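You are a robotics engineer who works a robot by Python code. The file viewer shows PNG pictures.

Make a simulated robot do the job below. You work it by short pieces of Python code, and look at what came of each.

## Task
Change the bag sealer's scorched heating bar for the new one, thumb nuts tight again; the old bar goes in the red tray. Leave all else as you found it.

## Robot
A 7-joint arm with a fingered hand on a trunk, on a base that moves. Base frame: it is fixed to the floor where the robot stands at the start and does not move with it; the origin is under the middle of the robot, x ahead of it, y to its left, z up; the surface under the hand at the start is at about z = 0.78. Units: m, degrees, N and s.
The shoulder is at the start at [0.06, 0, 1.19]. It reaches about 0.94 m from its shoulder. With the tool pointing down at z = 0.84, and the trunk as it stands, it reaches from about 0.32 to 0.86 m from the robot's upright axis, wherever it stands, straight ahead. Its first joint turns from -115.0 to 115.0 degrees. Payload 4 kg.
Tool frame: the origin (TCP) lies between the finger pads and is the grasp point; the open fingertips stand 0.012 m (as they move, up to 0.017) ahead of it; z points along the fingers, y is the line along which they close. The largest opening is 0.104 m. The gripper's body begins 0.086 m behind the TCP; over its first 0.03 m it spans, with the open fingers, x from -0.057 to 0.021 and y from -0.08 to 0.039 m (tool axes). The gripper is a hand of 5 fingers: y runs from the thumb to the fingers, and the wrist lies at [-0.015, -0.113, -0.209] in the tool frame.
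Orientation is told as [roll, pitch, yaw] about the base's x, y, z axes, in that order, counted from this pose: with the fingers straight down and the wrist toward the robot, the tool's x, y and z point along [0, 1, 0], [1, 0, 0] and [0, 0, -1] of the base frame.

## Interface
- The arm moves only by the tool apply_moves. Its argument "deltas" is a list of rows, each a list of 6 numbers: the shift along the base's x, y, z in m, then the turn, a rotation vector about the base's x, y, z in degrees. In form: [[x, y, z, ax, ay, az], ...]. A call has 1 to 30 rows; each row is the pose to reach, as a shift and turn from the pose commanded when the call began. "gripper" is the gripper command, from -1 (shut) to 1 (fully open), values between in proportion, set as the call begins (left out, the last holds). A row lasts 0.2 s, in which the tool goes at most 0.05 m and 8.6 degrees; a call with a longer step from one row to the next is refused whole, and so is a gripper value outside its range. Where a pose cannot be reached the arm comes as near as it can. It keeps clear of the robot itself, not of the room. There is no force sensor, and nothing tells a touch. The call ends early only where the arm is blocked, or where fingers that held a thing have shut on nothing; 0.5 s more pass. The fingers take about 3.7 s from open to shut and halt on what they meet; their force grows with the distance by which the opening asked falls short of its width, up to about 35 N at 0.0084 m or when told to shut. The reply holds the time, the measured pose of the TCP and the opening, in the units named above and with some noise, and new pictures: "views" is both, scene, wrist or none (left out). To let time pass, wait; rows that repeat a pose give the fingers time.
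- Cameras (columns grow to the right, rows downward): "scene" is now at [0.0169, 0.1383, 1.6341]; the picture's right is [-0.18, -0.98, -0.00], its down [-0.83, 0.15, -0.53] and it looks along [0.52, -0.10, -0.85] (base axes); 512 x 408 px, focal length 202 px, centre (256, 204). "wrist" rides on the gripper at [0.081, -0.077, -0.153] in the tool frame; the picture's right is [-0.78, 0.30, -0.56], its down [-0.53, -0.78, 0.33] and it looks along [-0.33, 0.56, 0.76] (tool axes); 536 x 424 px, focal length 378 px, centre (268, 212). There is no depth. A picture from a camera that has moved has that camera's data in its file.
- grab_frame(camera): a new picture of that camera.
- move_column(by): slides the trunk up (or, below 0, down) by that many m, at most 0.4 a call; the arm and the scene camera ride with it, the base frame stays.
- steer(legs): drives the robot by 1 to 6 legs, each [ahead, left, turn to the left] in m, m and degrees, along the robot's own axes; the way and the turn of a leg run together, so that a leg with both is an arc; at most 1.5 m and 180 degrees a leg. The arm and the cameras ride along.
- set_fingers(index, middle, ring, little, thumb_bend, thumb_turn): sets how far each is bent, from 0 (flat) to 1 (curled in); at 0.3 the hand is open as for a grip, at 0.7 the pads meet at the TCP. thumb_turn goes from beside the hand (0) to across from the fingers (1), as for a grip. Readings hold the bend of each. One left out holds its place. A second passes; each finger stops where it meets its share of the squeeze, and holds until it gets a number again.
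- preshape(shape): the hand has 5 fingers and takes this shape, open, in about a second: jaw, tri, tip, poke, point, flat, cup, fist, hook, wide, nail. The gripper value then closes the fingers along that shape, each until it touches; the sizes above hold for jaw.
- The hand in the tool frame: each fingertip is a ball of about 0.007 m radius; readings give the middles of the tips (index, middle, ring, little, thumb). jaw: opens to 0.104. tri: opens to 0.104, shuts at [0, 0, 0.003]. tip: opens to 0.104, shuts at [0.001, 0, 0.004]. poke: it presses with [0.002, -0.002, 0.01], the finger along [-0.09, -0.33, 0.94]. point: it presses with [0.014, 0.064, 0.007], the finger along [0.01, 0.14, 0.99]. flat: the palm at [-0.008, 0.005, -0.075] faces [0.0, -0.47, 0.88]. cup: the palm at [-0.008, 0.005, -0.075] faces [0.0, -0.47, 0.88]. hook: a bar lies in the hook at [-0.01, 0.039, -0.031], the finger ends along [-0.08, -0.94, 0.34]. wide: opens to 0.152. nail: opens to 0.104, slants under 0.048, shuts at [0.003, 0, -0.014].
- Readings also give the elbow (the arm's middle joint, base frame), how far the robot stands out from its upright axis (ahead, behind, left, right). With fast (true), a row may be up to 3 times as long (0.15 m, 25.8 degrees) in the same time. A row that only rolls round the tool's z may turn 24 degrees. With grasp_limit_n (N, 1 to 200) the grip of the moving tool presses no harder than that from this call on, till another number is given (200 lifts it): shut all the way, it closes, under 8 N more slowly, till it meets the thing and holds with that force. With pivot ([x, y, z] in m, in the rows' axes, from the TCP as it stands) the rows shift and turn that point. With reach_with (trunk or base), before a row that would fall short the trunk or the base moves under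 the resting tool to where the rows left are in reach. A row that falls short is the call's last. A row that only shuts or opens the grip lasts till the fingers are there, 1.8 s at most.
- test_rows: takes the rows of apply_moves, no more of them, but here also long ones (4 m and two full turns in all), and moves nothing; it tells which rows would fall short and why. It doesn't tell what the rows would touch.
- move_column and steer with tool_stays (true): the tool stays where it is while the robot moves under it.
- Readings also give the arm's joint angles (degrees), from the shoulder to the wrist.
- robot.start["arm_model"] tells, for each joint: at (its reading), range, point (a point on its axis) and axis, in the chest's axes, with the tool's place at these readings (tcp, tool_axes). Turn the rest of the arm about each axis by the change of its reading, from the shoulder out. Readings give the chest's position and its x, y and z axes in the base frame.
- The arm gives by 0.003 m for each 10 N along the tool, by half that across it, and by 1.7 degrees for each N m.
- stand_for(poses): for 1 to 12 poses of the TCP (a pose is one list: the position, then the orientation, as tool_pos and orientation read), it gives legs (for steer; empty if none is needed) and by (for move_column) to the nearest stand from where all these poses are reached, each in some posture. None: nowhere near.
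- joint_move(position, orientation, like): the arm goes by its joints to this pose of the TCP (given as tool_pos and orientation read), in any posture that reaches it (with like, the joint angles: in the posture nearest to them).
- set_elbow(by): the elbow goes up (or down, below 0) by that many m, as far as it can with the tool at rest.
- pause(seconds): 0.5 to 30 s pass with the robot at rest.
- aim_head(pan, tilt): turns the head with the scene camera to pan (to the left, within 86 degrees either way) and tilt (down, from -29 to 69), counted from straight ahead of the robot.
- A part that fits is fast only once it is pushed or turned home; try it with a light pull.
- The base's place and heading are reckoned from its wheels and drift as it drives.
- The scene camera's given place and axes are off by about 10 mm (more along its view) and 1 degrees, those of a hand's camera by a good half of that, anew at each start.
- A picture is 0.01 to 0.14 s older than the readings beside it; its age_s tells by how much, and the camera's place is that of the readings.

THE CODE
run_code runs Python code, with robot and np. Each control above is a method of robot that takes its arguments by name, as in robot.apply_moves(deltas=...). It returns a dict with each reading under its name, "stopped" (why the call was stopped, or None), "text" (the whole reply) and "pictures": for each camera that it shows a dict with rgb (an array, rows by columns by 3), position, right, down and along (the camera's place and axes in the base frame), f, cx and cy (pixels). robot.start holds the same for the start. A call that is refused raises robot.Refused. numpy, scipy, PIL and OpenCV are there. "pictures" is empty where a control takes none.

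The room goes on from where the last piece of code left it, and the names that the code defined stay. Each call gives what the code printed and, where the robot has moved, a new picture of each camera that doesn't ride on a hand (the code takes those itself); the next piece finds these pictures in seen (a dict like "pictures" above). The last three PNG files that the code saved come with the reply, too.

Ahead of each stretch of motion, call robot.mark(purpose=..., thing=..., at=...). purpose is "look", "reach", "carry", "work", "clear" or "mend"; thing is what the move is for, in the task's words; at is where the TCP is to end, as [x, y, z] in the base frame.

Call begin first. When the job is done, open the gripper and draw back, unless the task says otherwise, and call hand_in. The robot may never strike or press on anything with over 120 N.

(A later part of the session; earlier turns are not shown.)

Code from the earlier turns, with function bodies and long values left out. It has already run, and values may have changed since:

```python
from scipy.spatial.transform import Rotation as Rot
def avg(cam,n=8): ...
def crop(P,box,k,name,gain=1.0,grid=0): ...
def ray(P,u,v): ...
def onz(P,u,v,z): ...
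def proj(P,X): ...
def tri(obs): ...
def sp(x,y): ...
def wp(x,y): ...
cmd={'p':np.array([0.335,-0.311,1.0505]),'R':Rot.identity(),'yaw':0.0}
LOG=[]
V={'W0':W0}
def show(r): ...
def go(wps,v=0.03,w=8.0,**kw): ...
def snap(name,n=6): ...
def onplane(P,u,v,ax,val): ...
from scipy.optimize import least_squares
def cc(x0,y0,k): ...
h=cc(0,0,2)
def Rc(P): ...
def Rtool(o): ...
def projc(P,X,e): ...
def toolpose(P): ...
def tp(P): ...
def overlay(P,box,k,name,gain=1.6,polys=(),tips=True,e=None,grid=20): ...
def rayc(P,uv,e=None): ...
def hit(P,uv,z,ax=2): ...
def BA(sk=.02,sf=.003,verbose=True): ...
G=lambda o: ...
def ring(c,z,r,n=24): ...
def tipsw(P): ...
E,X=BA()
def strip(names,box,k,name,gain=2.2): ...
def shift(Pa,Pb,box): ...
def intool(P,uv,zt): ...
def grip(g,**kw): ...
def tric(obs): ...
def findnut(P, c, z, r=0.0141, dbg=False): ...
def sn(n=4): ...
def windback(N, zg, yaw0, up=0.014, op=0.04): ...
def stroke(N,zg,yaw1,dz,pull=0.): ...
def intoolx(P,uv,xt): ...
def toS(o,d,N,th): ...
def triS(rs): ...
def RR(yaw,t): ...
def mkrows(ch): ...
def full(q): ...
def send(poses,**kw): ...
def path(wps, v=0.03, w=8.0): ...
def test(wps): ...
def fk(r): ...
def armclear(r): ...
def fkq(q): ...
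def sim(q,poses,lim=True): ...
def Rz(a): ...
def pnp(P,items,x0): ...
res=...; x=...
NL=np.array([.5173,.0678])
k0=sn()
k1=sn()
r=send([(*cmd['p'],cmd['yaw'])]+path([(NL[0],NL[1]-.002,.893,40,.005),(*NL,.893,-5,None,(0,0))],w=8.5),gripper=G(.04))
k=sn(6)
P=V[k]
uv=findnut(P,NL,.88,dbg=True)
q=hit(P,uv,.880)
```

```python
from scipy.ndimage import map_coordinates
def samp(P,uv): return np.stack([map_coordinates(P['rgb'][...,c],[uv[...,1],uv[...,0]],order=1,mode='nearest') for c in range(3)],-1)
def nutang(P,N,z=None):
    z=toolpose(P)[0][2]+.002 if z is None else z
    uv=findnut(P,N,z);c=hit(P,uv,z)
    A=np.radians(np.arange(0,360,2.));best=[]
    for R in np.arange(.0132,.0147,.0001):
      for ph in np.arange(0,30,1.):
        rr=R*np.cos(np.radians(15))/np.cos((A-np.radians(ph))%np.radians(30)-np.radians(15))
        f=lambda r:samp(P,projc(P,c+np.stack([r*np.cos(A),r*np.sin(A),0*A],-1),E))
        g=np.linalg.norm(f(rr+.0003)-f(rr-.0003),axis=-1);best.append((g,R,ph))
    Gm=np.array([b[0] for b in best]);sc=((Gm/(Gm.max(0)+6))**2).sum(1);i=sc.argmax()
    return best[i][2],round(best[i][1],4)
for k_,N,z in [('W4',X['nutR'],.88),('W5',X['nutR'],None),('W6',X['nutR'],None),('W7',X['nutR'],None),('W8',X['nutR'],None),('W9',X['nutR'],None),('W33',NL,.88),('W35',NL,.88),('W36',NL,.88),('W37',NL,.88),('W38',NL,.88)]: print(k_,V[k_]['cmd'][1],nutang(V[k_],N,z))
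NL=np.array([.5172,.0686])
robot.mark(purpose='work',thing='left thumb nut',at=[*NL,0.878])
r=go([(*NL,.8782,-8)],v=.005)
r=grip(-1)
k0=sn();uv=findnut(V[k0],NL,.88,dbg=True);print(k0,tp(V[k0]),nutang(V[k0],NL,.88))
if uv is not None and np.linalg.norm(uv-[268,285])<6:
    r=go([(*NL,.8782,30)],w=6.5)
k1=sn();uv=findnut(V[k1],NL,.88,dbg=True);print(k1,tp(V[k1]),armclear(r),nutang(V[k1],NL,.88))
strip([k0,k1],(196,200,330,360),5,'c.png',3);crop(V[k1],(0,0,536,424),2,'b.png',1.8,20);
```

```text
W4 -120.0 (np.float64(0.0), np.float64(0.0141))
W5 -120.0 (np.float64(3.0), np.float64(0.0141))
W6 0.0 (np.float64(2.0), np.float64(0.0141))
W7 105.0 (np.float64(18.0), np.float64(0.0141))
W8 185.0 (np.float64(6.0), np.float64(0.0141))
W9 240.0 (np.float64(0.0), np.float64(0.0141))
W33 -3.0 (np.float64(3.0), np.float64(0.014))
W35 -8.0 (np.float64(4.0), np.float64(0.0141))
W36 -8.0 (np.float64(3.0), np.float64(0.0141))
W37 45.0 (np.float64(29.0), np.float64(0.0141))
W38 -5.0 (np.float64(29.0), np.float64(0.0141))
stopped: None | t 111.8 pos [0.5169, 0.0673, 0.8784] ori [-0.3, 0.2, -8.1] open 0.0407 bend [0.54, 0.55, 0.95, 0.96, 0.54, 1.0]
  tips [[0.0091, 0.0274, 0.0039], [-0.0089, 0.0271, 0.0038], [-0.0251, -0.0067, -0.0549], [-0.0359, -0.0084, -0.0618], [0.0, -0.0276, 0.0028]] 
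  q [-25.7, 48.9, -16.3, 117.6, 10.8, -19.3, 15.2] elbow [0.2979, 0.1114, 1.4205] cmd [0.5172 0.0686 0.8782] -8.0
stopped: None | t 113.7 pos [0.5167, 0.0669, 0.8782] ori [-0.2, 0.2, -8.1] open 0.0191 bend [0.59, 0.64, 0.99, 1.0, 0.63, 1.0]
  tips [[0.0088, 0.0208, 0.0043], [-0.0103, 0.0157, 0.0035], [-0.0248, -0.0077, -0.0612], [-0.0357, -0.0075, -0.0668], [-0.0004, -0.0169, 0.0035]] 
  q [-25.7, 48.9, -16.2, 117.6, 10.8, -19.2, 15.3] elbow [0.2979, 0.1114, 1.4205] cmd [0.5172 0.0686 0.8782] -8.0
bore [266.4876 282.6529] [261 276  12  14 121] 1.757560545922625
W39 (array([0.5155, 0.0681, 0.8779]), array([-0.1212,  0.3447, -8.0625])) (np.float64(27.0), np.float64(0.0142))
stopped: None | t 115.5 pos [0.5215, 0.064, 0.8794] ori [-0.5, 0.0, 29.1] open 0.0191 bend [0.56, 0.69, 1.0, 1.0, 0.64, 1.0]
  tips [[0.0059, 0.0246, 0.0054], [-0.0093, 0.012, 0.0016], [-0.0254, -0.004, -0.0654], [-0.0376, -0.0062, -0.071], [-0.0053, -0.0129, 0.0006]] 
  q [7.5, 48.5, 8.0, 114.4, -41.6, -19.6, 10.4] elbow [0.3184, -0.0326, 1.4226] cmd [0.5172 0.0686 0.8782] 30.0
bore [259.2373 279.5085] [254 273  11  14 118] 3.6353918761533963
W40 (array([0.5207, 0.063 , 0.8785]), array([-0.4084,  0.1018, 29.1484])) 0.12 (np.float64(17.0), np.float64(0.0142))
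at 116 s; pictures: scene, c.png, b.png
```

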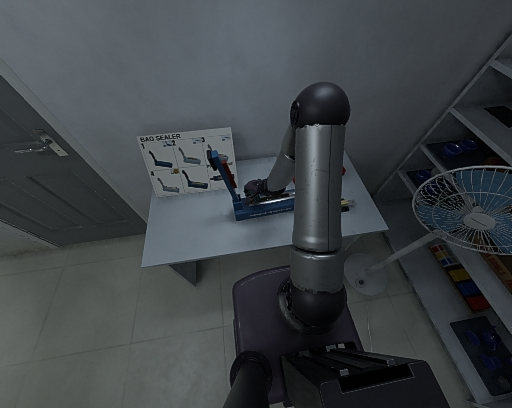

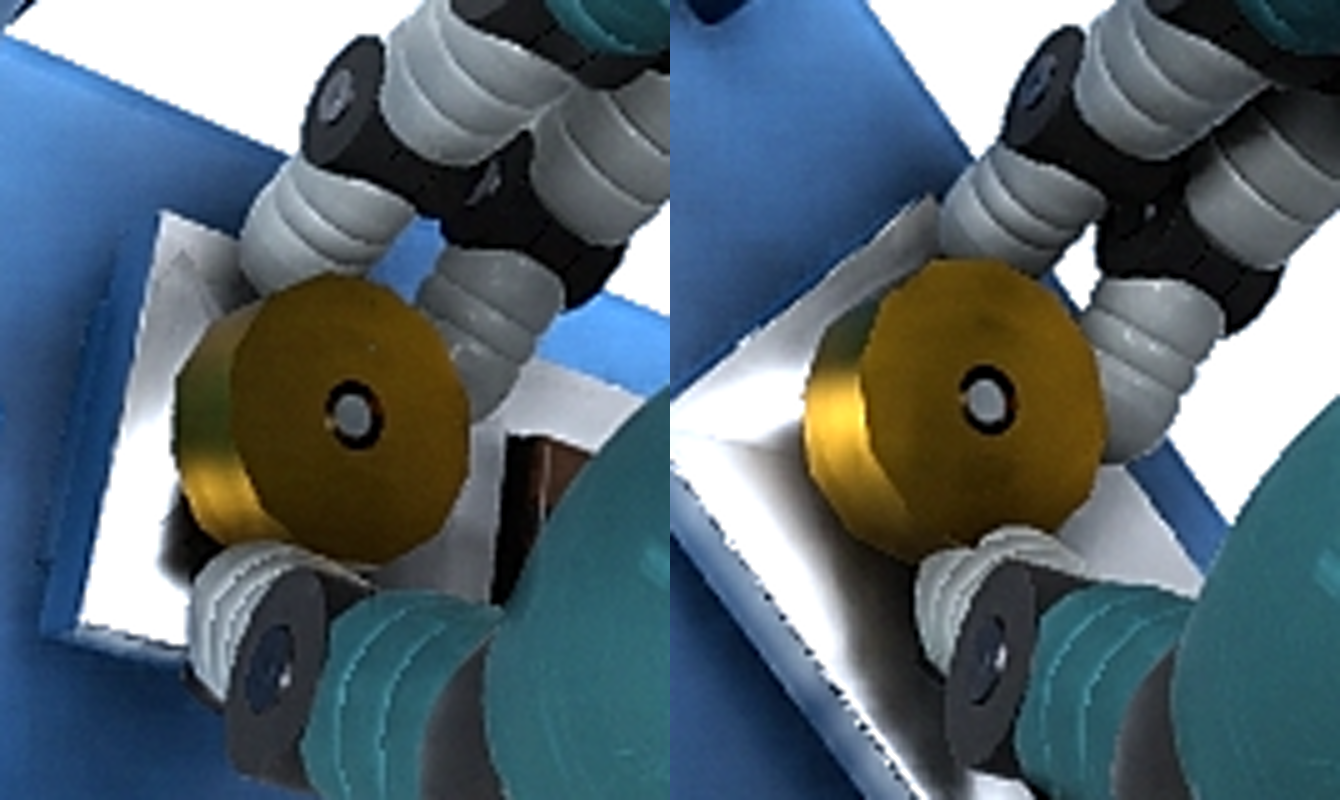

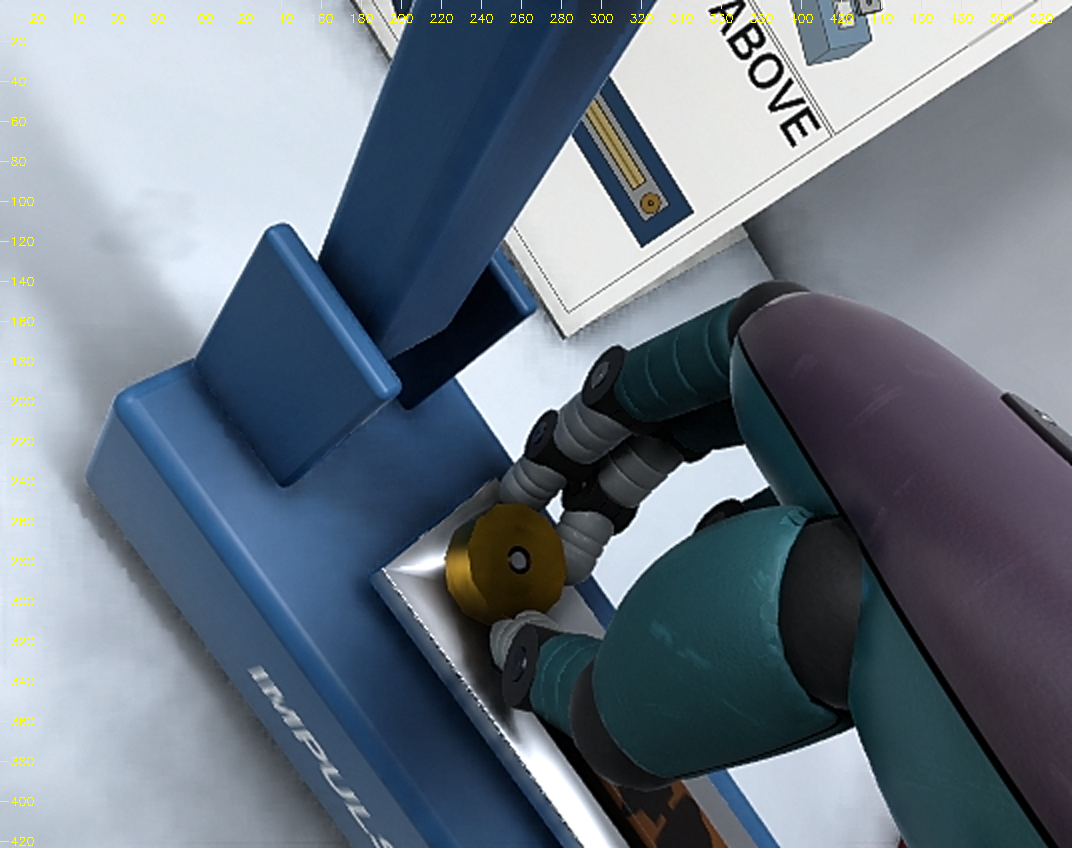

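```python
for c,y,r in LOG[-12:]: print(np.array(r['tool_pos'])-c,fk(r)[7]-c,y,r['robot x, y, heading'],r['chest position'],r['chest axes'][0],r['chest axes'][2])
for k_ in ['W35','W36','W37','W38','W39','W40']:
    P=V[k_];uv=findnut(P,NL,.88);print(k_,hit(P,uv,.880),intool(P,uv,-.002))
k=sn();print(tp(V[k]),findnut(V[k],NL,.88))
```

```text
[-0.0005 -0.0003  0.0028] [-0.0013  0.0009  0.005 ] 60.0 [0.0006, -0.0019, -0.4] [0.0017, 0.0007, 1.1922] [1.0, -0.0001, -0.0011] [0.0011, 0.0003, 1.0]
[0.0002 0.0012 0.0004] [-0.0011  0.002   0.0003] 60.0 [0.0006, -0.0019, -0.4] [0.0017, 0.0007, 1.1905] [1.0, 0.0, -0.0017] [0.0017, 0.0003, 1.0]
[-0.0015  0.0019 -0.0022] [-0.0033  0.0023 -0.0017] -3.0 [0.0006, -0.0019, -0.4] [0.001, 0.0015, 1.1901] [1.0, 0.0, -0.0013] [0.0013, 0.0013, 1.0]
[-0.0009  0.0025 -0.0023] [-0.0022  0.0028 -0.0015] -3.0 [0.0006, -0.0019, -0.4] [0.0012, 0.0012, 1.1901] [1.0, 0.0, -0.0014] [0.0014, 0.0011, 1.0]
[-0.0009  0.0011 -0.0012] [-0.0011  0.0013 -0.0002] -8.0 [0.0006, -0.0019, -0.4] [0.0012, 0.0013, 1.1901] [1.0, 0.0, -0.0015] [0.0015, 0.0012, 1.0]
[ 0.0003  0.0009 -0.0009] [-0.0022  0.0002 -0.0006] -8.0 [0.0006, -0.0019, -0.4] [0.0013, 0.0014, 1.1901] [1.0, 0.0, -0.0015] [0.0015, 0.0012, 1.0]
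[ 0.0008  0.0009 -0.0007] [-0.0018  0.     -0.0003] -8.0 [0.0006, -0.0019, -0.4] [0.0014, 0.0013, 1.1901] [1.0, 0.0, -0.0016] [0.0016, 0.0012, 1.0]
[-0.0038  0.0057 -0.0014] [-0.0028  0.0056  0.0001] 45.0 [0.0005, -0.0018, -0.4] [0.002, 0.0019, 1.1901] [1.0, 0.0001, -0.0008] [0.0008, 0.0014, 1.0]
[-0.0015 -0.0015  0.0007] [-0.0021 -0.0024  0.0007] -5.0 [0.0006, -0.0019, -0.4] [0.0018, 0.0001, 1.1903] [1.0, 0.0, -0.0015] [0.0015, 0.0011, 1.0]
[-0.0003 -0.0013  0.0002] [-0.0005 -0.0023  0.0016] -8.0 [0.0006, -0.0019, -0.4] [0.0018, 0.0002, 1.1903] [1.0, 0.0, -0.0014] [0.0014, 0.0011, 1.0]
[-0.0005 -0.0017  0.    ] [-0.0011 -0.0016  0.0012] -8.0 [0.0006, -0.0019, -0.4] [0.0017, 0.0, 1.1903] [1.0, -0.0001, -0.0014] [0.0014, 0.0009, 1.0]
[ 0.0043 -0.0046  0.0012] [ 0.0048 -0.006   0.0012] 30.0 [0.0007, -0.002, -0.4] [0.0041, -0.0013, 1.1895] [1.0, -0.0002, -0.0026] [0.0026, -0.0004, 1.0]
W35 [0.5178 0.0676 0.88  ] [ 0.0083 -0.0088 -0.002 ]
W36 [0.5168 0.0678 0.88  ] [-0.0002  0.0004 -0.002 ]
W37 [0.5185 0.0671 0.88  ] [-0.0081 -0.0003 -0.002 ]
W38 [0.5163 0.0682 0.88  ] [ 0.0081 -0.0057 -0.002 ]
W39 [0.5163 0.0688 0.88  ] [ 0.0007  0.0007 -0.002 ]
W40 [0.5187 0.0673 0.88  ] [ 0.005   0.0001 -0.002 ]
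(array([0.5207, 0.063 , 0.8785]), array([-0.4084,  0.1018, 29.1484])) [259.2017 279.521 ]
at 116 s; pictures: none, as the robot has not moved
```

```python
NL=np.array([.5174,.0679]);TL=(7,2)
robot.mark(purpose='mend',thing='left thumb nut',at=[*NL,0.879])
r=send([(*cmd['p'],cmd['yaw'])]+path([(*NL,.8795,18,None,TL)],w=5),gripper=G(.036));show(r)
k=sn();P=V[k];uv=findnut(P,NL,.88);print(k,tp(P),intool(P,uv,-.002),nutang(P,NL,.88))
r=grip(G(.0215),grasp_limit_n=200)
k0=sn();P=V[k0];uv=findnut(P,NL,.88);print(k0,tp(P),intool(P,uv,-.002),nutang(P,NL,.88))
robot.mark(purpose='work',thing='left thumb nut',at=[*NL,0.879])
if np.linalg.norm(intool(P,uv,-.002)[:2])<.0025:
    r=go([(*NL,.8795,58)],w=6.5)
k1=sn();P=V[k1];uv=findnut(P,NL,.88);print(k1,tp(P),intool(P,uv,-.002),nutang(P,NL,.88))
strip([k0,k1],(196,160,330,360),5,'c.png',3);crop(V[k1],(0,0,536,424),2,'b.png',1.8,20);
```

```text
stopped: None | t 118.1 pos [0.5167, 0.0674, 0.8811] ori [-2.0, -6.9, 17.9] open 0.0363 bend [0.56, 0.56, 0.95, 0.96, 0.55, 1.0]
  tips [[0.008, 0.0247, 0.0044], [-0.0074, 0.0254, 0.0041], [-0.0254, -0.0072, -0.0554], [-0.0367, -0.0085, -0.0616], [0.0, -0.0264, 0.003]] 
  q [-5.0, 49.2, -2.3, 120.5, -17.5, -34.6, 4.2] elbow [0.3236, 0.0223, 1.4191] cmd [0.5174 0.0679 0.8795] 18.0
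W42 (array([0.5179, 0.067 , 0.8788]), array([-1.821 , -6.9732, 17.989 ])) [ 0.0001 -0.     -0.002 ] (np.float64(24.0), np.float64(0.0141))
stopped: None | t 119.6 pos [0.5166, 0.0673, 0.8804] ori [-2.0, -6.8, 17.9] open 0.0207 bend [0.61, 0.61, 0.95, 0.96, 0.62, 1.0]
  tips [[0.0091, 0.0189, 0.0043], [-0.0088, 0.0182, 0.0033], [-0.0245, -0.007, -0.0568], [-0.0353, -0.008, -0.0621], [0.0002, -0.0198, 0.0044]] 
  q [-5.1, 49.0, -2.3, 120.6, -17.3, -34.4, 4.2] elbow [0.3228, 0.0233, 1.4208] cmd [0.5174 0.0679 0.8795] 18.0
W43 (array([0.5166, 0.068 , 0.8787]), array([-1.8071, -6.8207, 17.84  ])) [-0.0003 -0.0001 -0.002 ] (np.float64(23.0), np.float64(0.0141))
stopped: None | t 121.6 pos [0.5123, 0.0706, 0.8807] ori [-1.5, -6.8, 57.5] open 0.0216 bend [0.62, 0.6, 0.95, 0.96, 0.62, 0.99]
  tips [[0.0095, 0.0176, 0.0035], [-0.009, 0.0196, 0.0038], [-0.0245, -0.007, -0.0568], [-0.0353, -0.008, -0.0621], [0.0066, -0.0191, 0.0032]] 
  q [12.9, 52.5, 6.2, 108.9, -87.1, -34.4, 25.1] elbow [0.3285, -0.063, 1.4053] cmd [0.5174 0.0679 0.8795] 58.0
W44 (array([0.5101, 0.0709, 0.8783]), array([-1.3329, -6.8957, 57.554 ])) [-0.0084  0.0011 -0.002 ] (np.float64(28.0), np.float64(0.0142))
at 122 s; pictures: scene, c.png, b.png
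```

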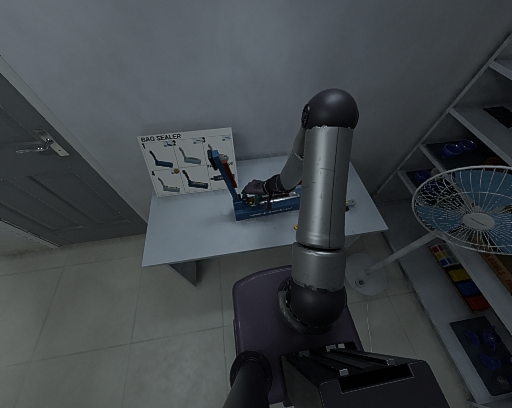

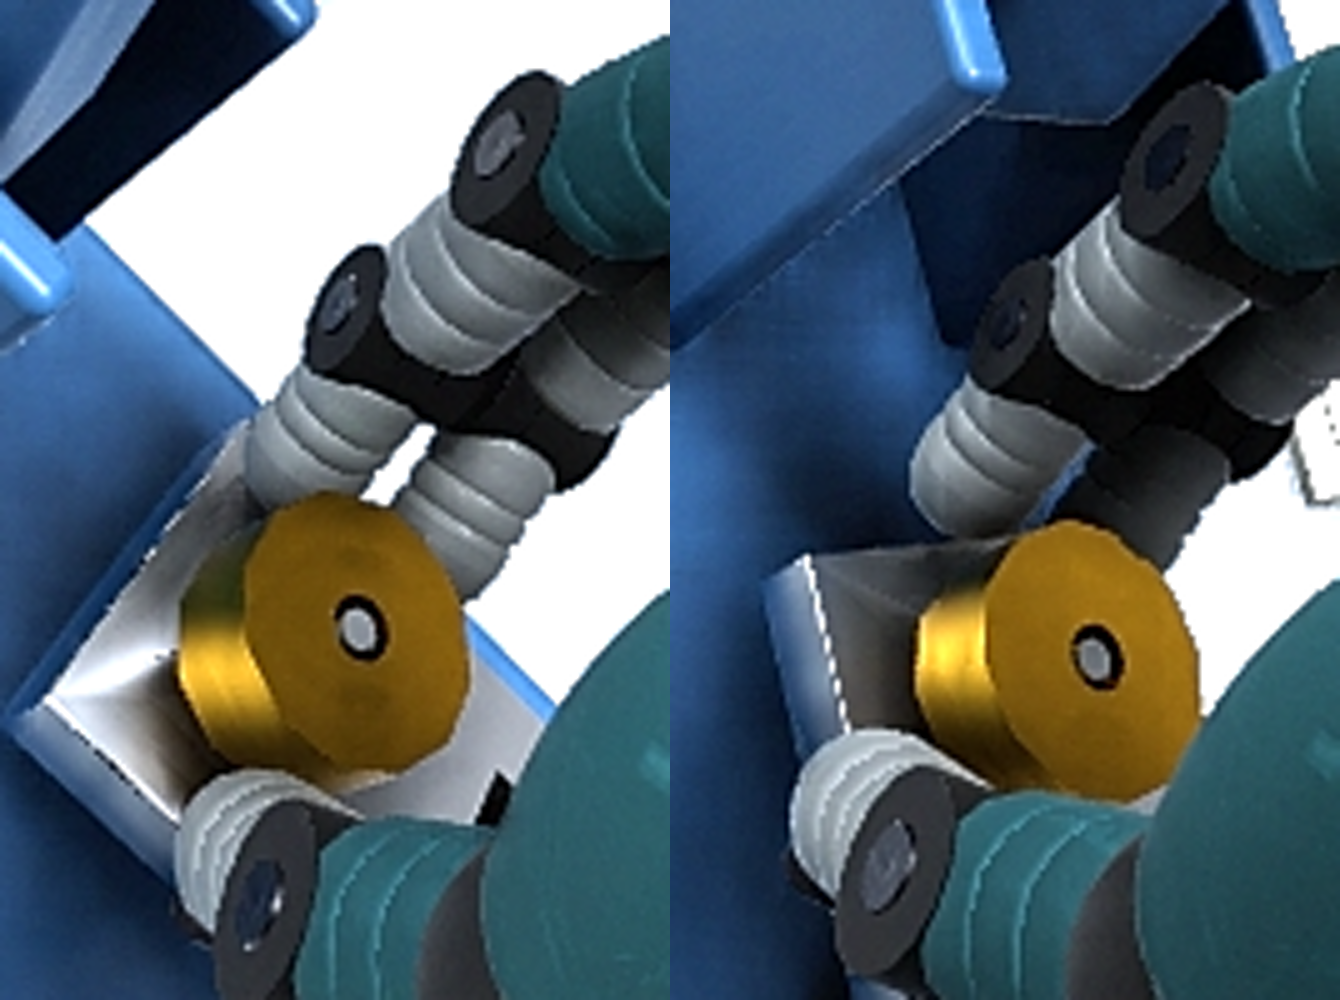

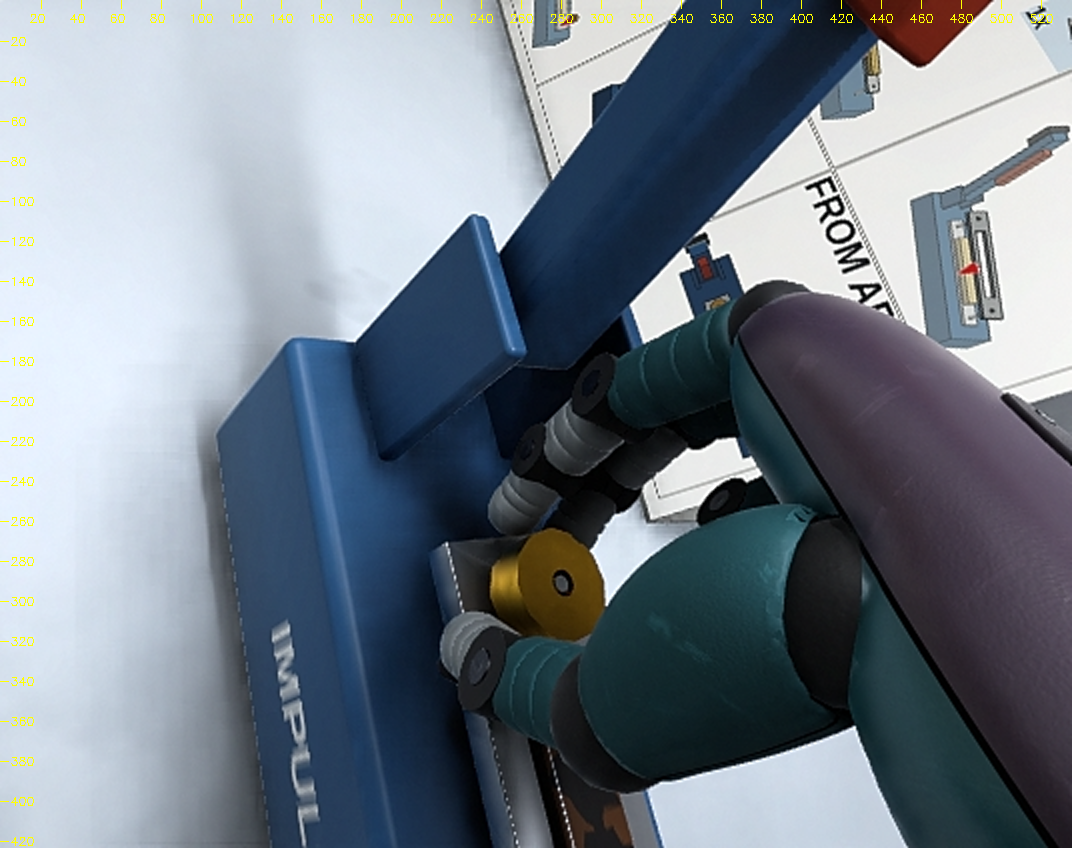

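```python
obs={'Ftop':[('W33',(330,514)),('W37',(490,374)),('W40',(393,390)),('W44',(517,353))],'Fbot':[('W33',(218,604)),('W37',(354,480)),('W40',(285,486)),('W44',(382,460))],'Btop':[('W33',(385,353)),('W37',(612,355)),('W40',(529,308))],'Bbot':[('W37',(473,449)),('W40',(405,409)),('W44',(503,456))],'frFL':[('W33',(357,622)),('W37',(437,564)),('W40',(383,570)),('W44',(446,543))]}
for nm,ob in obs.items():
    rs=[]
    for vw,p in ob:
        P=V[vw];c=hit(P,findnut(P,NL,.88),.880);rs.append(toS(*rayc(P,h(*p)),c[:2],3.4))
    x,res=triS(rs);print(nm,x+[0,.21,0],res)
print([intoolx(V['W38'],(301,178),x) for x in(.017,)],[intoolx(V['W43'],(295.3,189.5),x) for x in(.017,)])
strip(['W37','W44','W40'],(206,230,290,350),6,'c.png',3.5)
```

```text
Ftop [-0.0205  0.047   0.9084] [0.0007, 0.0005, 0.0002, 0.0004]
Fbot [-0.0227  0.0463  0.8485] [0.0001, 0.0005, 0.0002, 0.0004]
Btop [0.0224 0.0469 0.908 ] [0.0005, 0.0003, 0.0004]
Bbot [0.0185 0.0462 0.8496] [0.0007, 0.0007, 0.0001]
frFL [-0.0214  0.0171  0.8656] [0.0005, 0.0006, 0.0013, 0.0005]
[array([ 0.017 ,  0.0403, -0.0323])] [array([ 0.017 ,  0.034 , -0.0307])]
at 122 s; pictures: c.png
```

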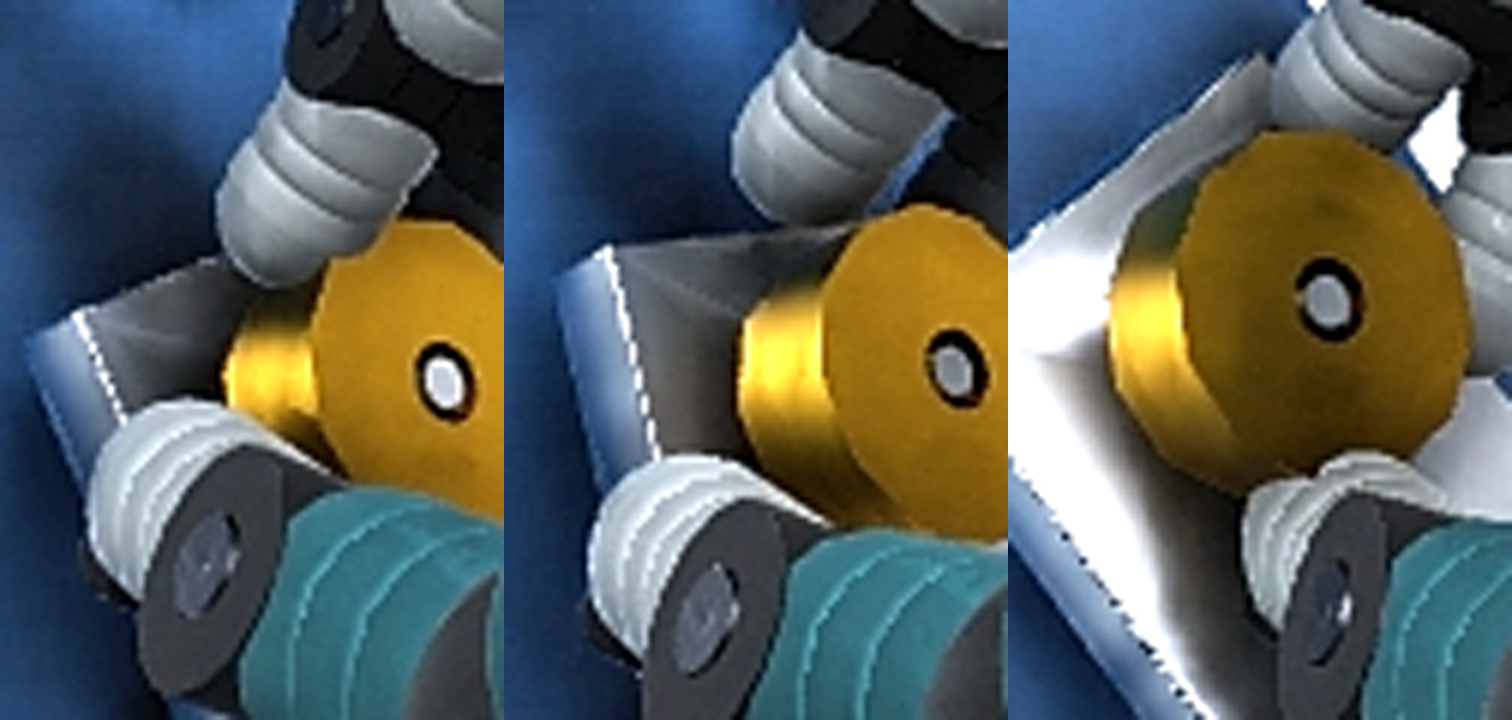

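```python
robot.mark(purpose='mend',thing='left thumb nut',at=[*NL,0.880])
r=send(path([(*NL,.8812,54,None,(0,0))],w=3),gripper=G(.032));show(r)
def st(N,z=.881):
    k=sn();P=V[k];uv=findnut(P,N,z);t=intool(P,uv,-.002);print(k,'yaw',cmd['yaw'],'tcp',tp(P)[0],'nut in tool',t[:2],'ang',nutang(P,N,z)[0],'arm',armclear(P['read']));return k,t
k,t=st(NL)
assert np.linalg.norm(t[:2])<.003
r=grip(-1,grasp_limit_n=15)
k0,t=st(NL)
robot.mark(purpose='work',thing='left thumb nut',at=[*NL,0.880])
if np.linalg.norm(t[:2])<.003:
    r=go([(*NL,.8814,105)],w=8.5)
k1,t=st(NL)
strip([k0,k1],(196,160,330,360),5,'c.png',3);crop(V[k1],(0,0,536,424),2,'b.png',1.8,20);
```

```text
stopped: None | t 123.0 pos [0.5174, 0.068, 0.8807] ori [-0.2, 0.1, 53.9] open 0.0303 bend [0.57, 0.58, 0.95, 0.96, 0.59, 1.0]
  tips [[0.0089, 0.0229, 0.0045], [-0.009, 0.0222, 0.0038], [-0.0245, -0.007, -0.0568], [-0.0353, -0.008, -0.0621], [-0.0006, -0.0244, 0.0028]] 
  q [7.8, 50.3, 3.7, 107.5, -93.1, -28.5, 38.8] elbow [0.3265, -0.0387, 1.4136] cmd [0.5174 0.0679 0.8812] 54.0
W45 yaw 54.0 tcp [0.5159 0.0676 0.8801] nut in tool [-0.001  0.   ] ang 1.0 arm 0.128
stopped: None | t 124.4 pos [0.5174, 0.0679, 0.8804] ori [-0.1, 0.0, 53.9] open 0.0212 bend [0.62, 0.61, 1.0, 1.0, 0.63, 1.0]
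  tips [[0.0089, 0.0177, 0.0039], [-0.0094, 0.0187, 0.0041], [-0.0247, -0.0075, -0.062], [-0.0357, -0.007, -0.0683], [-0.0003, -0.0171, 0.0025]] 
  q [7.7, 50.3, 3.7, 107.5, -93.1, -28.5, 38.9] elbow [0.326, -0.0357, 1.4136] cmd [0.5174 0.0679 0.8812] 54.0
W46 yaw 54.0 tcp [0.5166 0.0692 0.8803] nut in tool [-0.0014 -0.0006] ang 1.0 arm 0.127
stopped: None | t 126.2 pos [0.5176, 0.0684, 0.8806] ori [0.0, 0.1, 104.9] open 0.0204 bend [0.64, 0.63, 1.0, 1.0, 0.63, 1.0]
  tips [[0.0083, 0.0157, 0.0033], [-0.0102, 0.0167, 0.0029], [-0.025, -0.0047, -0.066], [-0.0374, -0.0053, -0.0696], [-0.0018, -0.0171, 0.0028]] 
  q [1.5, 58.1, -4.2, 86.3, -134.2, -59.4, 38.6] elbow [0.3574, -0.0077, 1.3758] cmd [0.5174 0.0679 0.8814] 105.0
W47 yaw 105.0 tcp [0.5175 0.0689 0.8806] nut in tool [-0.002  -0.0013] ang 23.0 arm 0.129
at 126 s; pictures: scene, c.png, b.png
```

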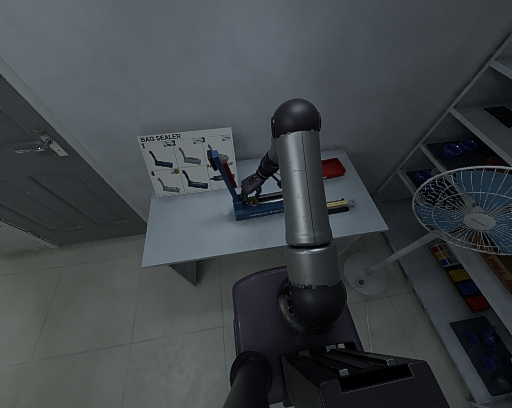

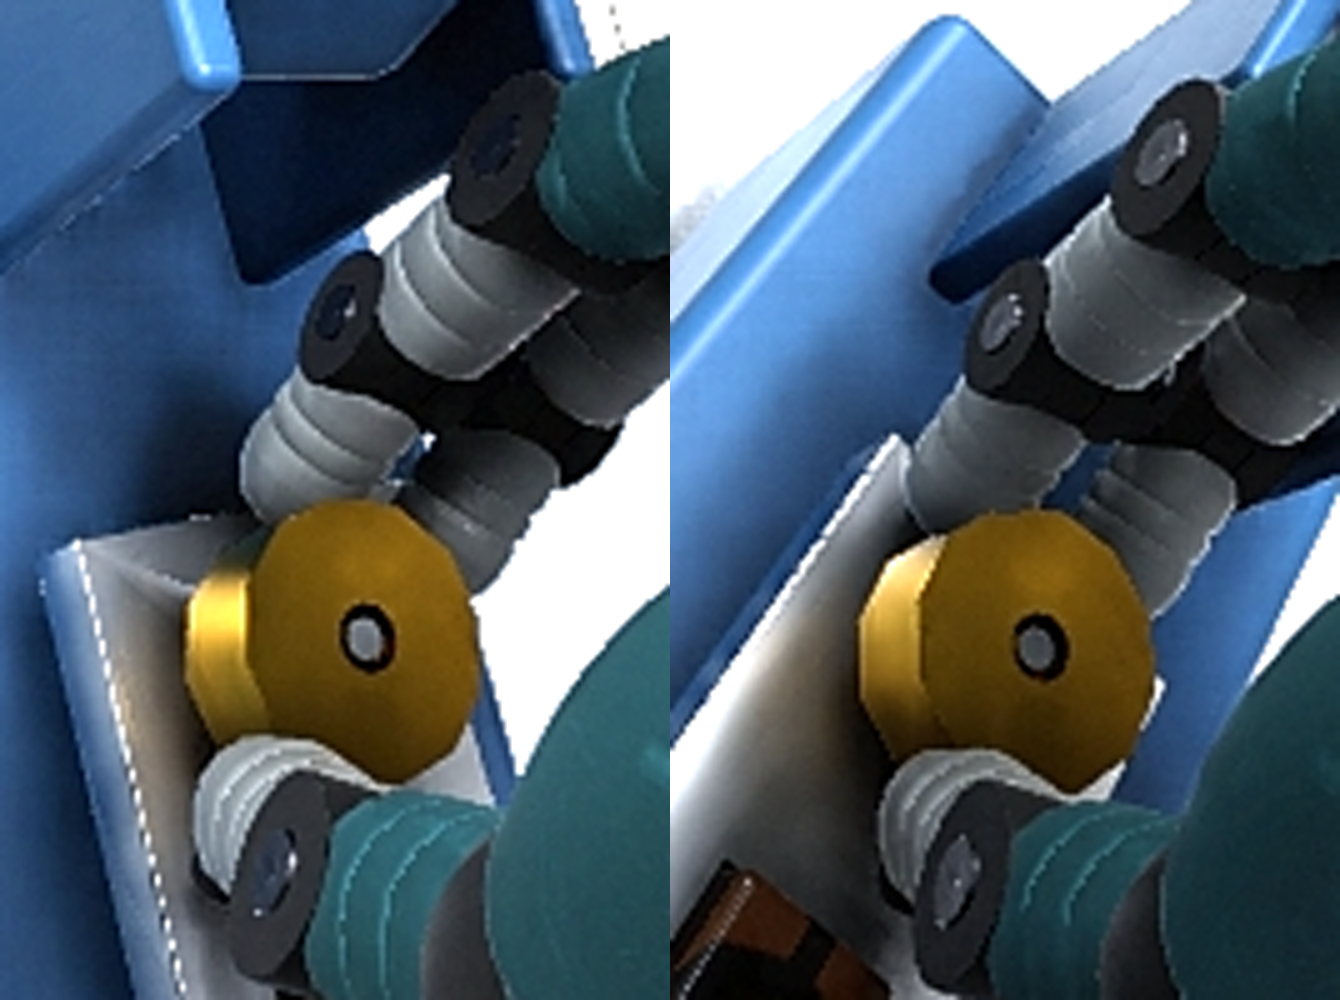

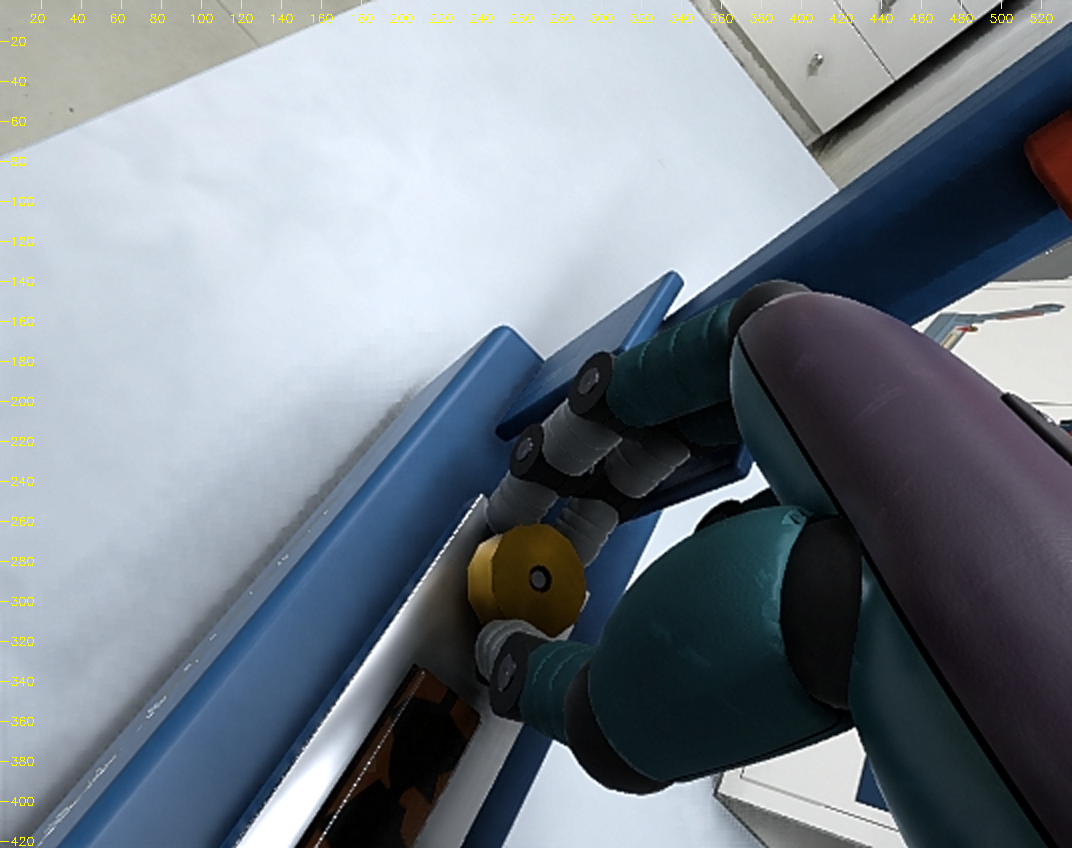

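```python
r=go([(*NL,.8815,164)],w=8.5)
k1,t=st(NL)
crop(V[k1],(0,0,536,424),2,'b.png',1.8,20);
S=avg('scene',6);crop(S,(190,130,330,230),8,'a.png',1.8,10);
```

```text
stopped: None | t 128.2 pos [0.5189, 0.0686, 0.8809] ori [0.1, 0.2, 164.0] open 0.0187 bend [0.64, 0.64, 1.0, 1.0, 0.62, 1.0]
  tips [[0.0081, 0.0155, 0.0033], [-0.0097, 0.0162, 0.0033], [-0.025, -0.0047, -0.066], [-0.0374, -0.0053, -0.0696], [-0.0021, -0.0182, 0.0036]] 
  q [-19.3, 68.6, -25.5, 68.3, -146.1, -86.4, 3.0] elbow [0.3671, 0.107, 1.3192] cmd [0.5174 0.0679 0.8815] 164.0
W48 yaw 164.0 tcp [0.518  0.0685 0.8812] nut in tool [-0.0011 -0.0023] ang 25.0 arm 0.084
at 128 s; pictures: scene, b.png, a.png
```

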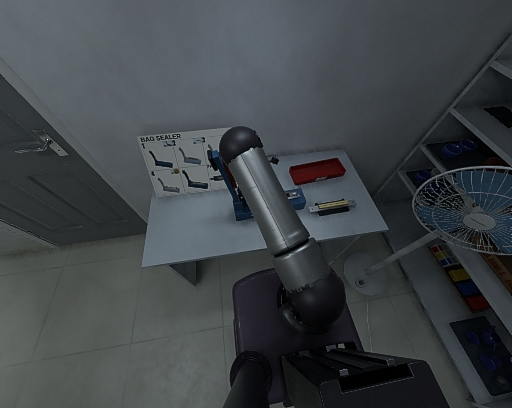

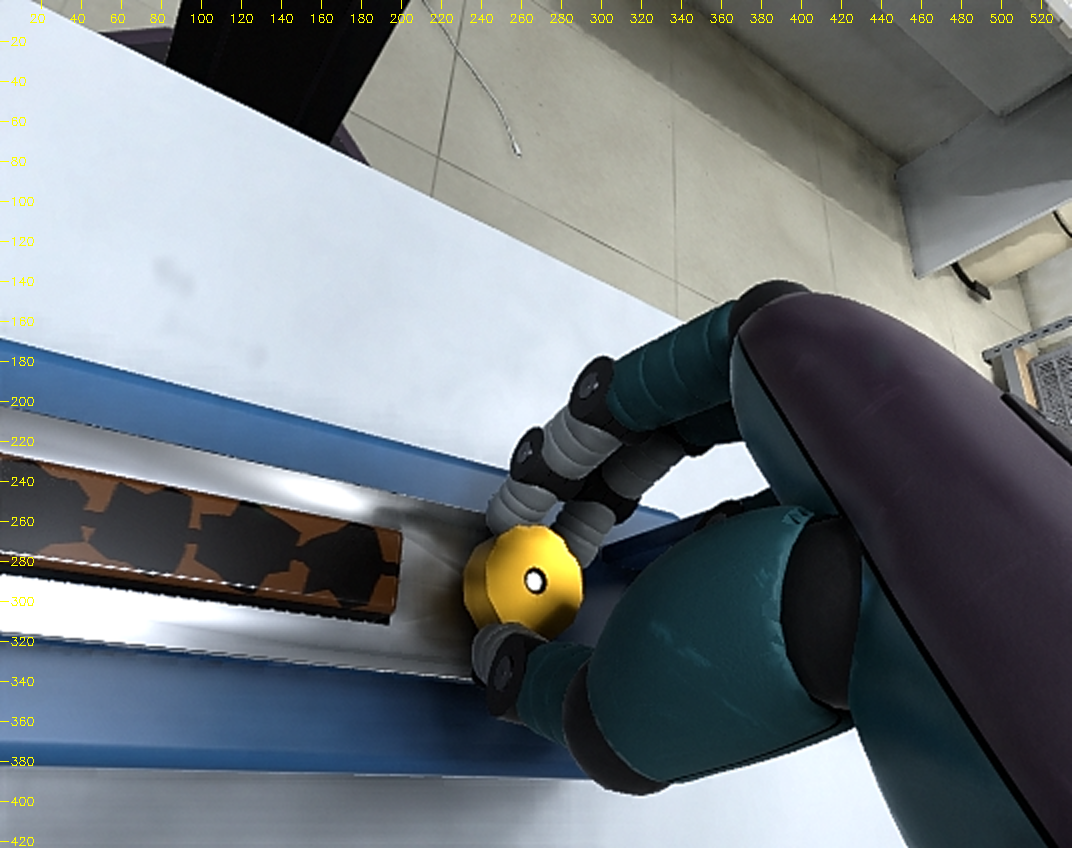

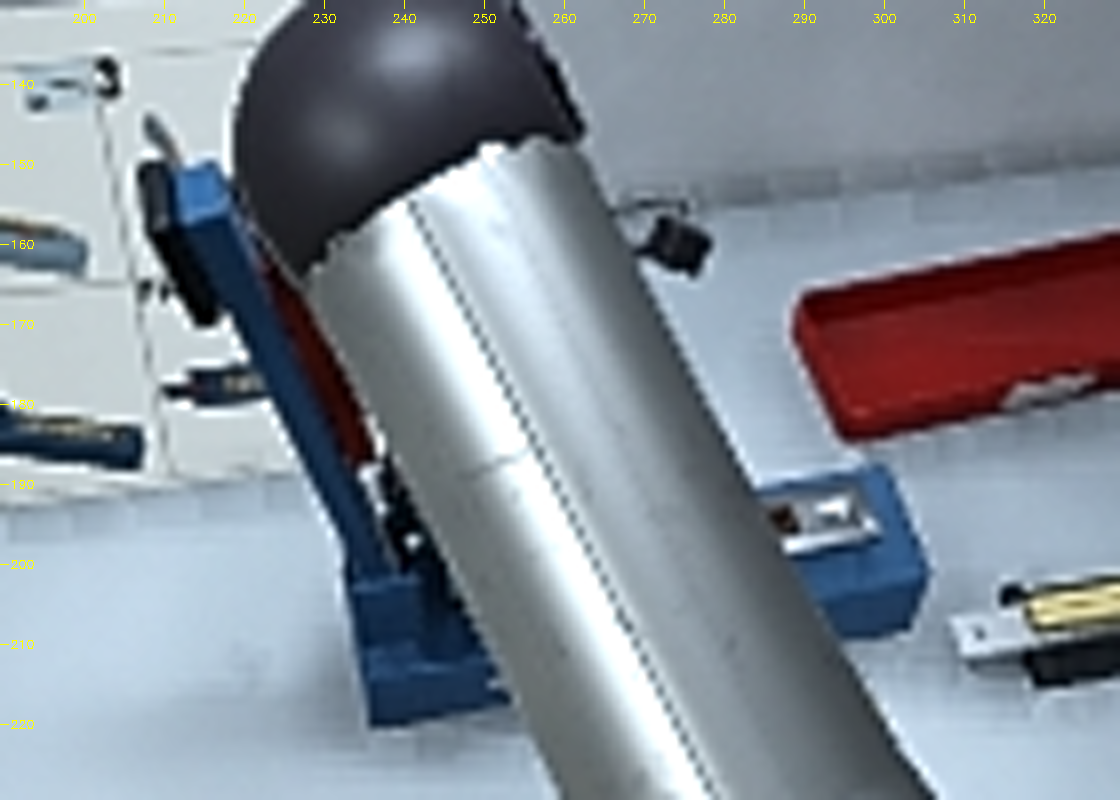

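```python
def backL(N,zg,yaw0,up=.014,op=.038):
    y=cmd['yaw'];sg=np.sign(yaw0-y);M=(N[0]+.001,N[1]-.018)
    ps=[(*cmd['p'],y)]+path([(*N,zg+up-.003,y,.007),(*M,zg+up,y+sg*16,.012)],w=8.3)
    n=int(np.ceil((abs(yaw0-y)-32)/20));ps+=[(*M,zg+up,a) for a in np.linspace(y+sg*16,yaw0-sg*16,n+1)[1:]]
    ps+=[((M[0]+N[0])/2,(M[1]+N[1])/2,zg+up,yaw0-sg*8),(*N,zg+up,yaw0),(*N,zg+up*.7,yaw0),(*N,zg+up*.3,yaw0),(*N,zg,yaw0)]
    r=send(ps,gripper=G(op));assert not r['stopped']
    k,t=st(N,zg+.001);assert np.linalg.norm(t[:2])<.004;return k
def turnL(N,zg,yaw1,dz,pull=0.,lim=15):
    y0=cmd['yaw']
    r=send([(*cmd['p'],y0)],gripper=-1,grasp_limit_n=lim);k0,t=st(N,zg+.001);assert np.linalg.norm(t[:2])<.004 and r['opening']>.015
    ym=yaw1-np.sign(yaw1-y0)*16.9
    r=send(path([(*N,zg+dz,ym),(*N,zg+dz+pull,yaw1)],w=8.5));k1,t=st(N,zg+.001+dz)
    print('   ',r['stopped'],'open',r['opening'],'bend',r['bend'],'rise',round(toolpose(V[k1])[0][2]-toolpose(V[k0])[0][2],4),'t',r['time'])
    assert np.linalg.norm(t[:2])<.0045 and not r['stopped']
    return k0,k1
robot.mark(purpose='work',thing='left thumb nut',at=[*NL,0.882])
NL=np.array([.5174,.0680]);tot=262
zg=.8804+tot/360*.0012
backL(NL,zg,-8);k0,k1=turnL(NL,zg,160,.0006);tot+=168
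strip([k0,k1],(196,200,330,360),5,'c.png',3)
```

```text
W49 yaw -8.0 tcp [0.5172 0.0692 0.8797] nut in tool [-0.0002 -0.001 ] ang 24.0 arm 0.093
W50 yaw -8.0 tcp [0.5175 0.0692 0.8793] nut in tool [-0.0005 -0.0009] ang 25.0 arm 0.093
W51 yaw 160.0 tcp [0.5176 0.0684 0.8799] nut in tool [-0.0015 -0.0029] ang 17.0 arm 0.089
    None open 0.0169 bend [0.64, 0.64, 1.0, 1.0, 0.62, 1.0] rise 0.0006 t 139.3
at 139 s; pictures: scene, c.png
```

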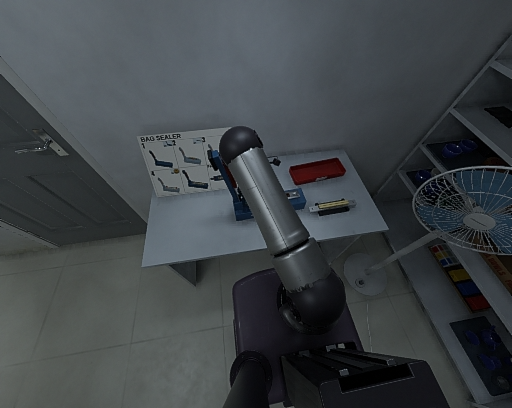

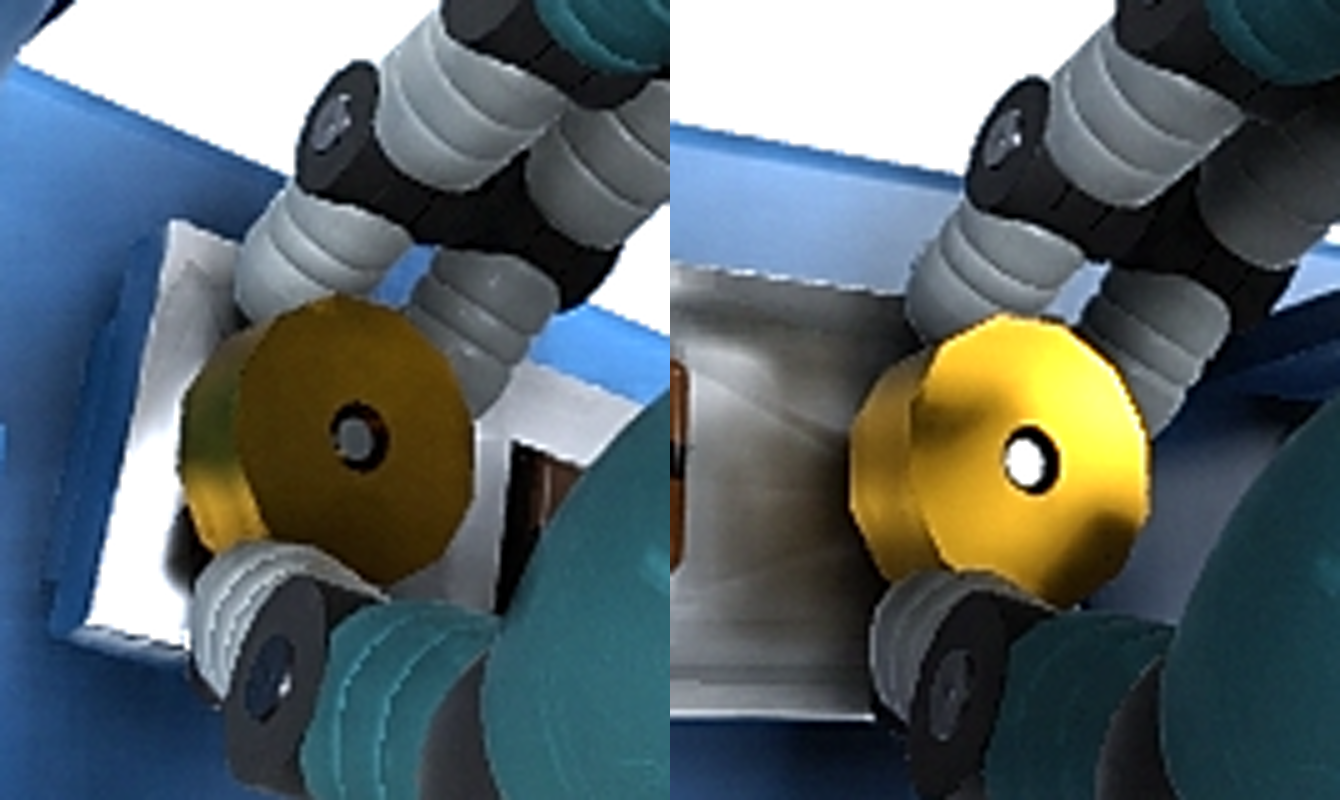

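```python
NL=np.array([.5182,.0680]);tot=434;ks=[]
for i in range(4):
    zg=.8806+tot/360*.0011
    backL(NL,zg,-8);k0,k1=turnL(NL,zg,160,.0006,pull=.003 if i==3 else 0);tot+=170;ks.append(k1)
print(tot)
strip(ks[:3]+[k0,k1],(226,246,300,330),4,'c.png',3)
```

```text
W52 yaw -8.0 tcp [0.5176 0.0702 0.8813] nut in tool [-0.0008 -0.0008] ang 19.0 arm 0.092
W53 yaw -8.0 tcp [0.5179 0.0701 0.881 ] nut in tool [-0.0011 -0.0008] ang 19.0 arm 0.092
W54 yaw 160.0 tcp [0.5177 0.0675 0.8812] nut in tool [-0.0013 -0.0023] ang 9.0 arm 0.087
    None open 0.0194 bend [0.64, 0.64, 1.0, 1.0, 0.62, 1.0] rise 0.0002 t 150.0
W55 yaw -8.0 tcp [0.5181 0.0702 0.8813] nut in tool [ 0.0002 -0.0014] ang 22.0 arm 0.092
W56 yaw -8.0 tcp [0.5181 0.0703 0.881 ] nut in tool [-0.0001 -0.0014] ang 21.0 arm 0.092
W57 yaw 160.0 tcp [0.5185 0.0682 0.8825] nut in tool [-0.0008 -0.0028] ang 14.0 arm 0.086
    None open 0.0206 bend [0.64, 0.64, 1.0, 1.0, 0.62, 1.0] rise 0.0015 t 160.8
W58 yaw -8.0 tcp [0.5173 0.0692 0.8823] nut in tool [-0.0001 -0.0019] ang 18.0 arm 0.092
W59 yaw -8.0 tcp [0.519  0.07   0.8832] nut in tool [-0.0003 -0.002 ] ang 18.0 arm 0.092
W60 yaw 160.0 tcp [0.5171 0.0674 0.8817] nut in tool [-0.0004 -0.0038] ang 1.0 arm 0.085
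    None open 0.017 bend [0.64, 0.64, 1.0, 1.0, 0.62, 1.0] rise -0.0014 t 171.8
W61 yaw -8.0 tcp [0.5189 0.0683 0.8828] nut in tool [ 0.     -0.0015] ang 4.0 arm 0.091
W62 yaw -8.0 tcp [0.5196 0.0686 0.8827] nut in tool [-0.0005 -0.0023] ang 5.0 arm 0.092
W63 yaw 160.0 tcp [0.5178 0.0694 0.8832] nut in tool [ 0.0004 -0.0033] ang 18.0 arm 0.082
    None open 0.0186 bend [0.64, 0.65, 1.0, 1.0, 0.61, 1.0] rise 0.0005 t 182.7
1114
at 183 s; pictures: scene, c.png
```

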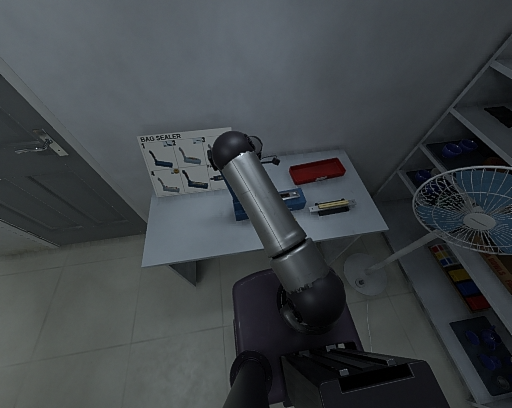

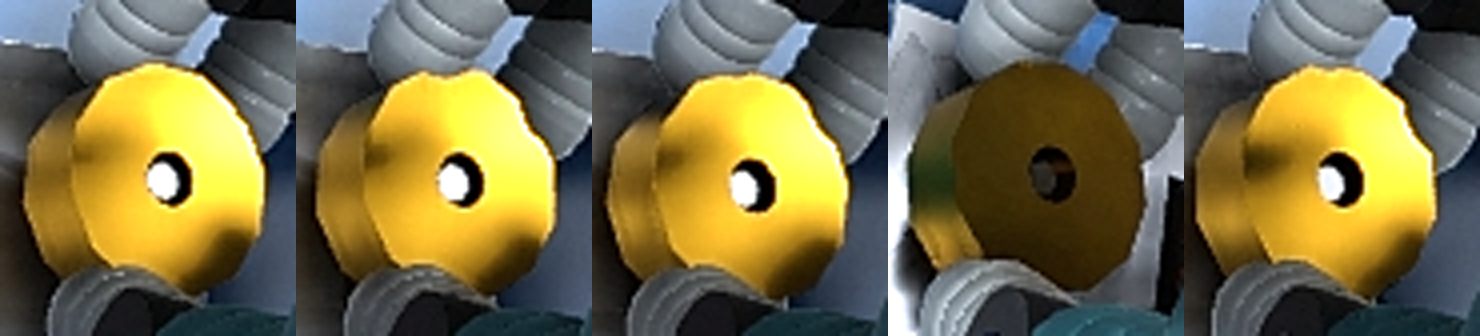

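```python
zg=.8825
backL(NL,zg,-8,up=.016);k0,k1=turnL(NL,zg,158,.0005,pull=.003);tot+=167
strip([k0,k1],(196,200,330,360),5,'c.png',3)
```

```text
W64 yaw -8.0 tcp [0.5172 0.0685 0.8817] nut in tool [ 0.0006 -0.0003] ang 19.0 arm 0.093
W65 yaw -8.0 tcp [0.5178 0.0685 0.8826] nut in tool [ 0.0001 -0.001 ] ang 19.0 arm 0.093
W66 yaw 158.0 tcp [0.5172 0.0686 0.8829] nut in tool [-0.0001 -0.0034] ang 12.0 arm 0.081
    None open 0.0158 bend [0.64, 0.65, 1.0, 1.0, 0.62, 1.0] rise 0.0003 t 193.6
at 194 s; pictures: scene, c.png
```

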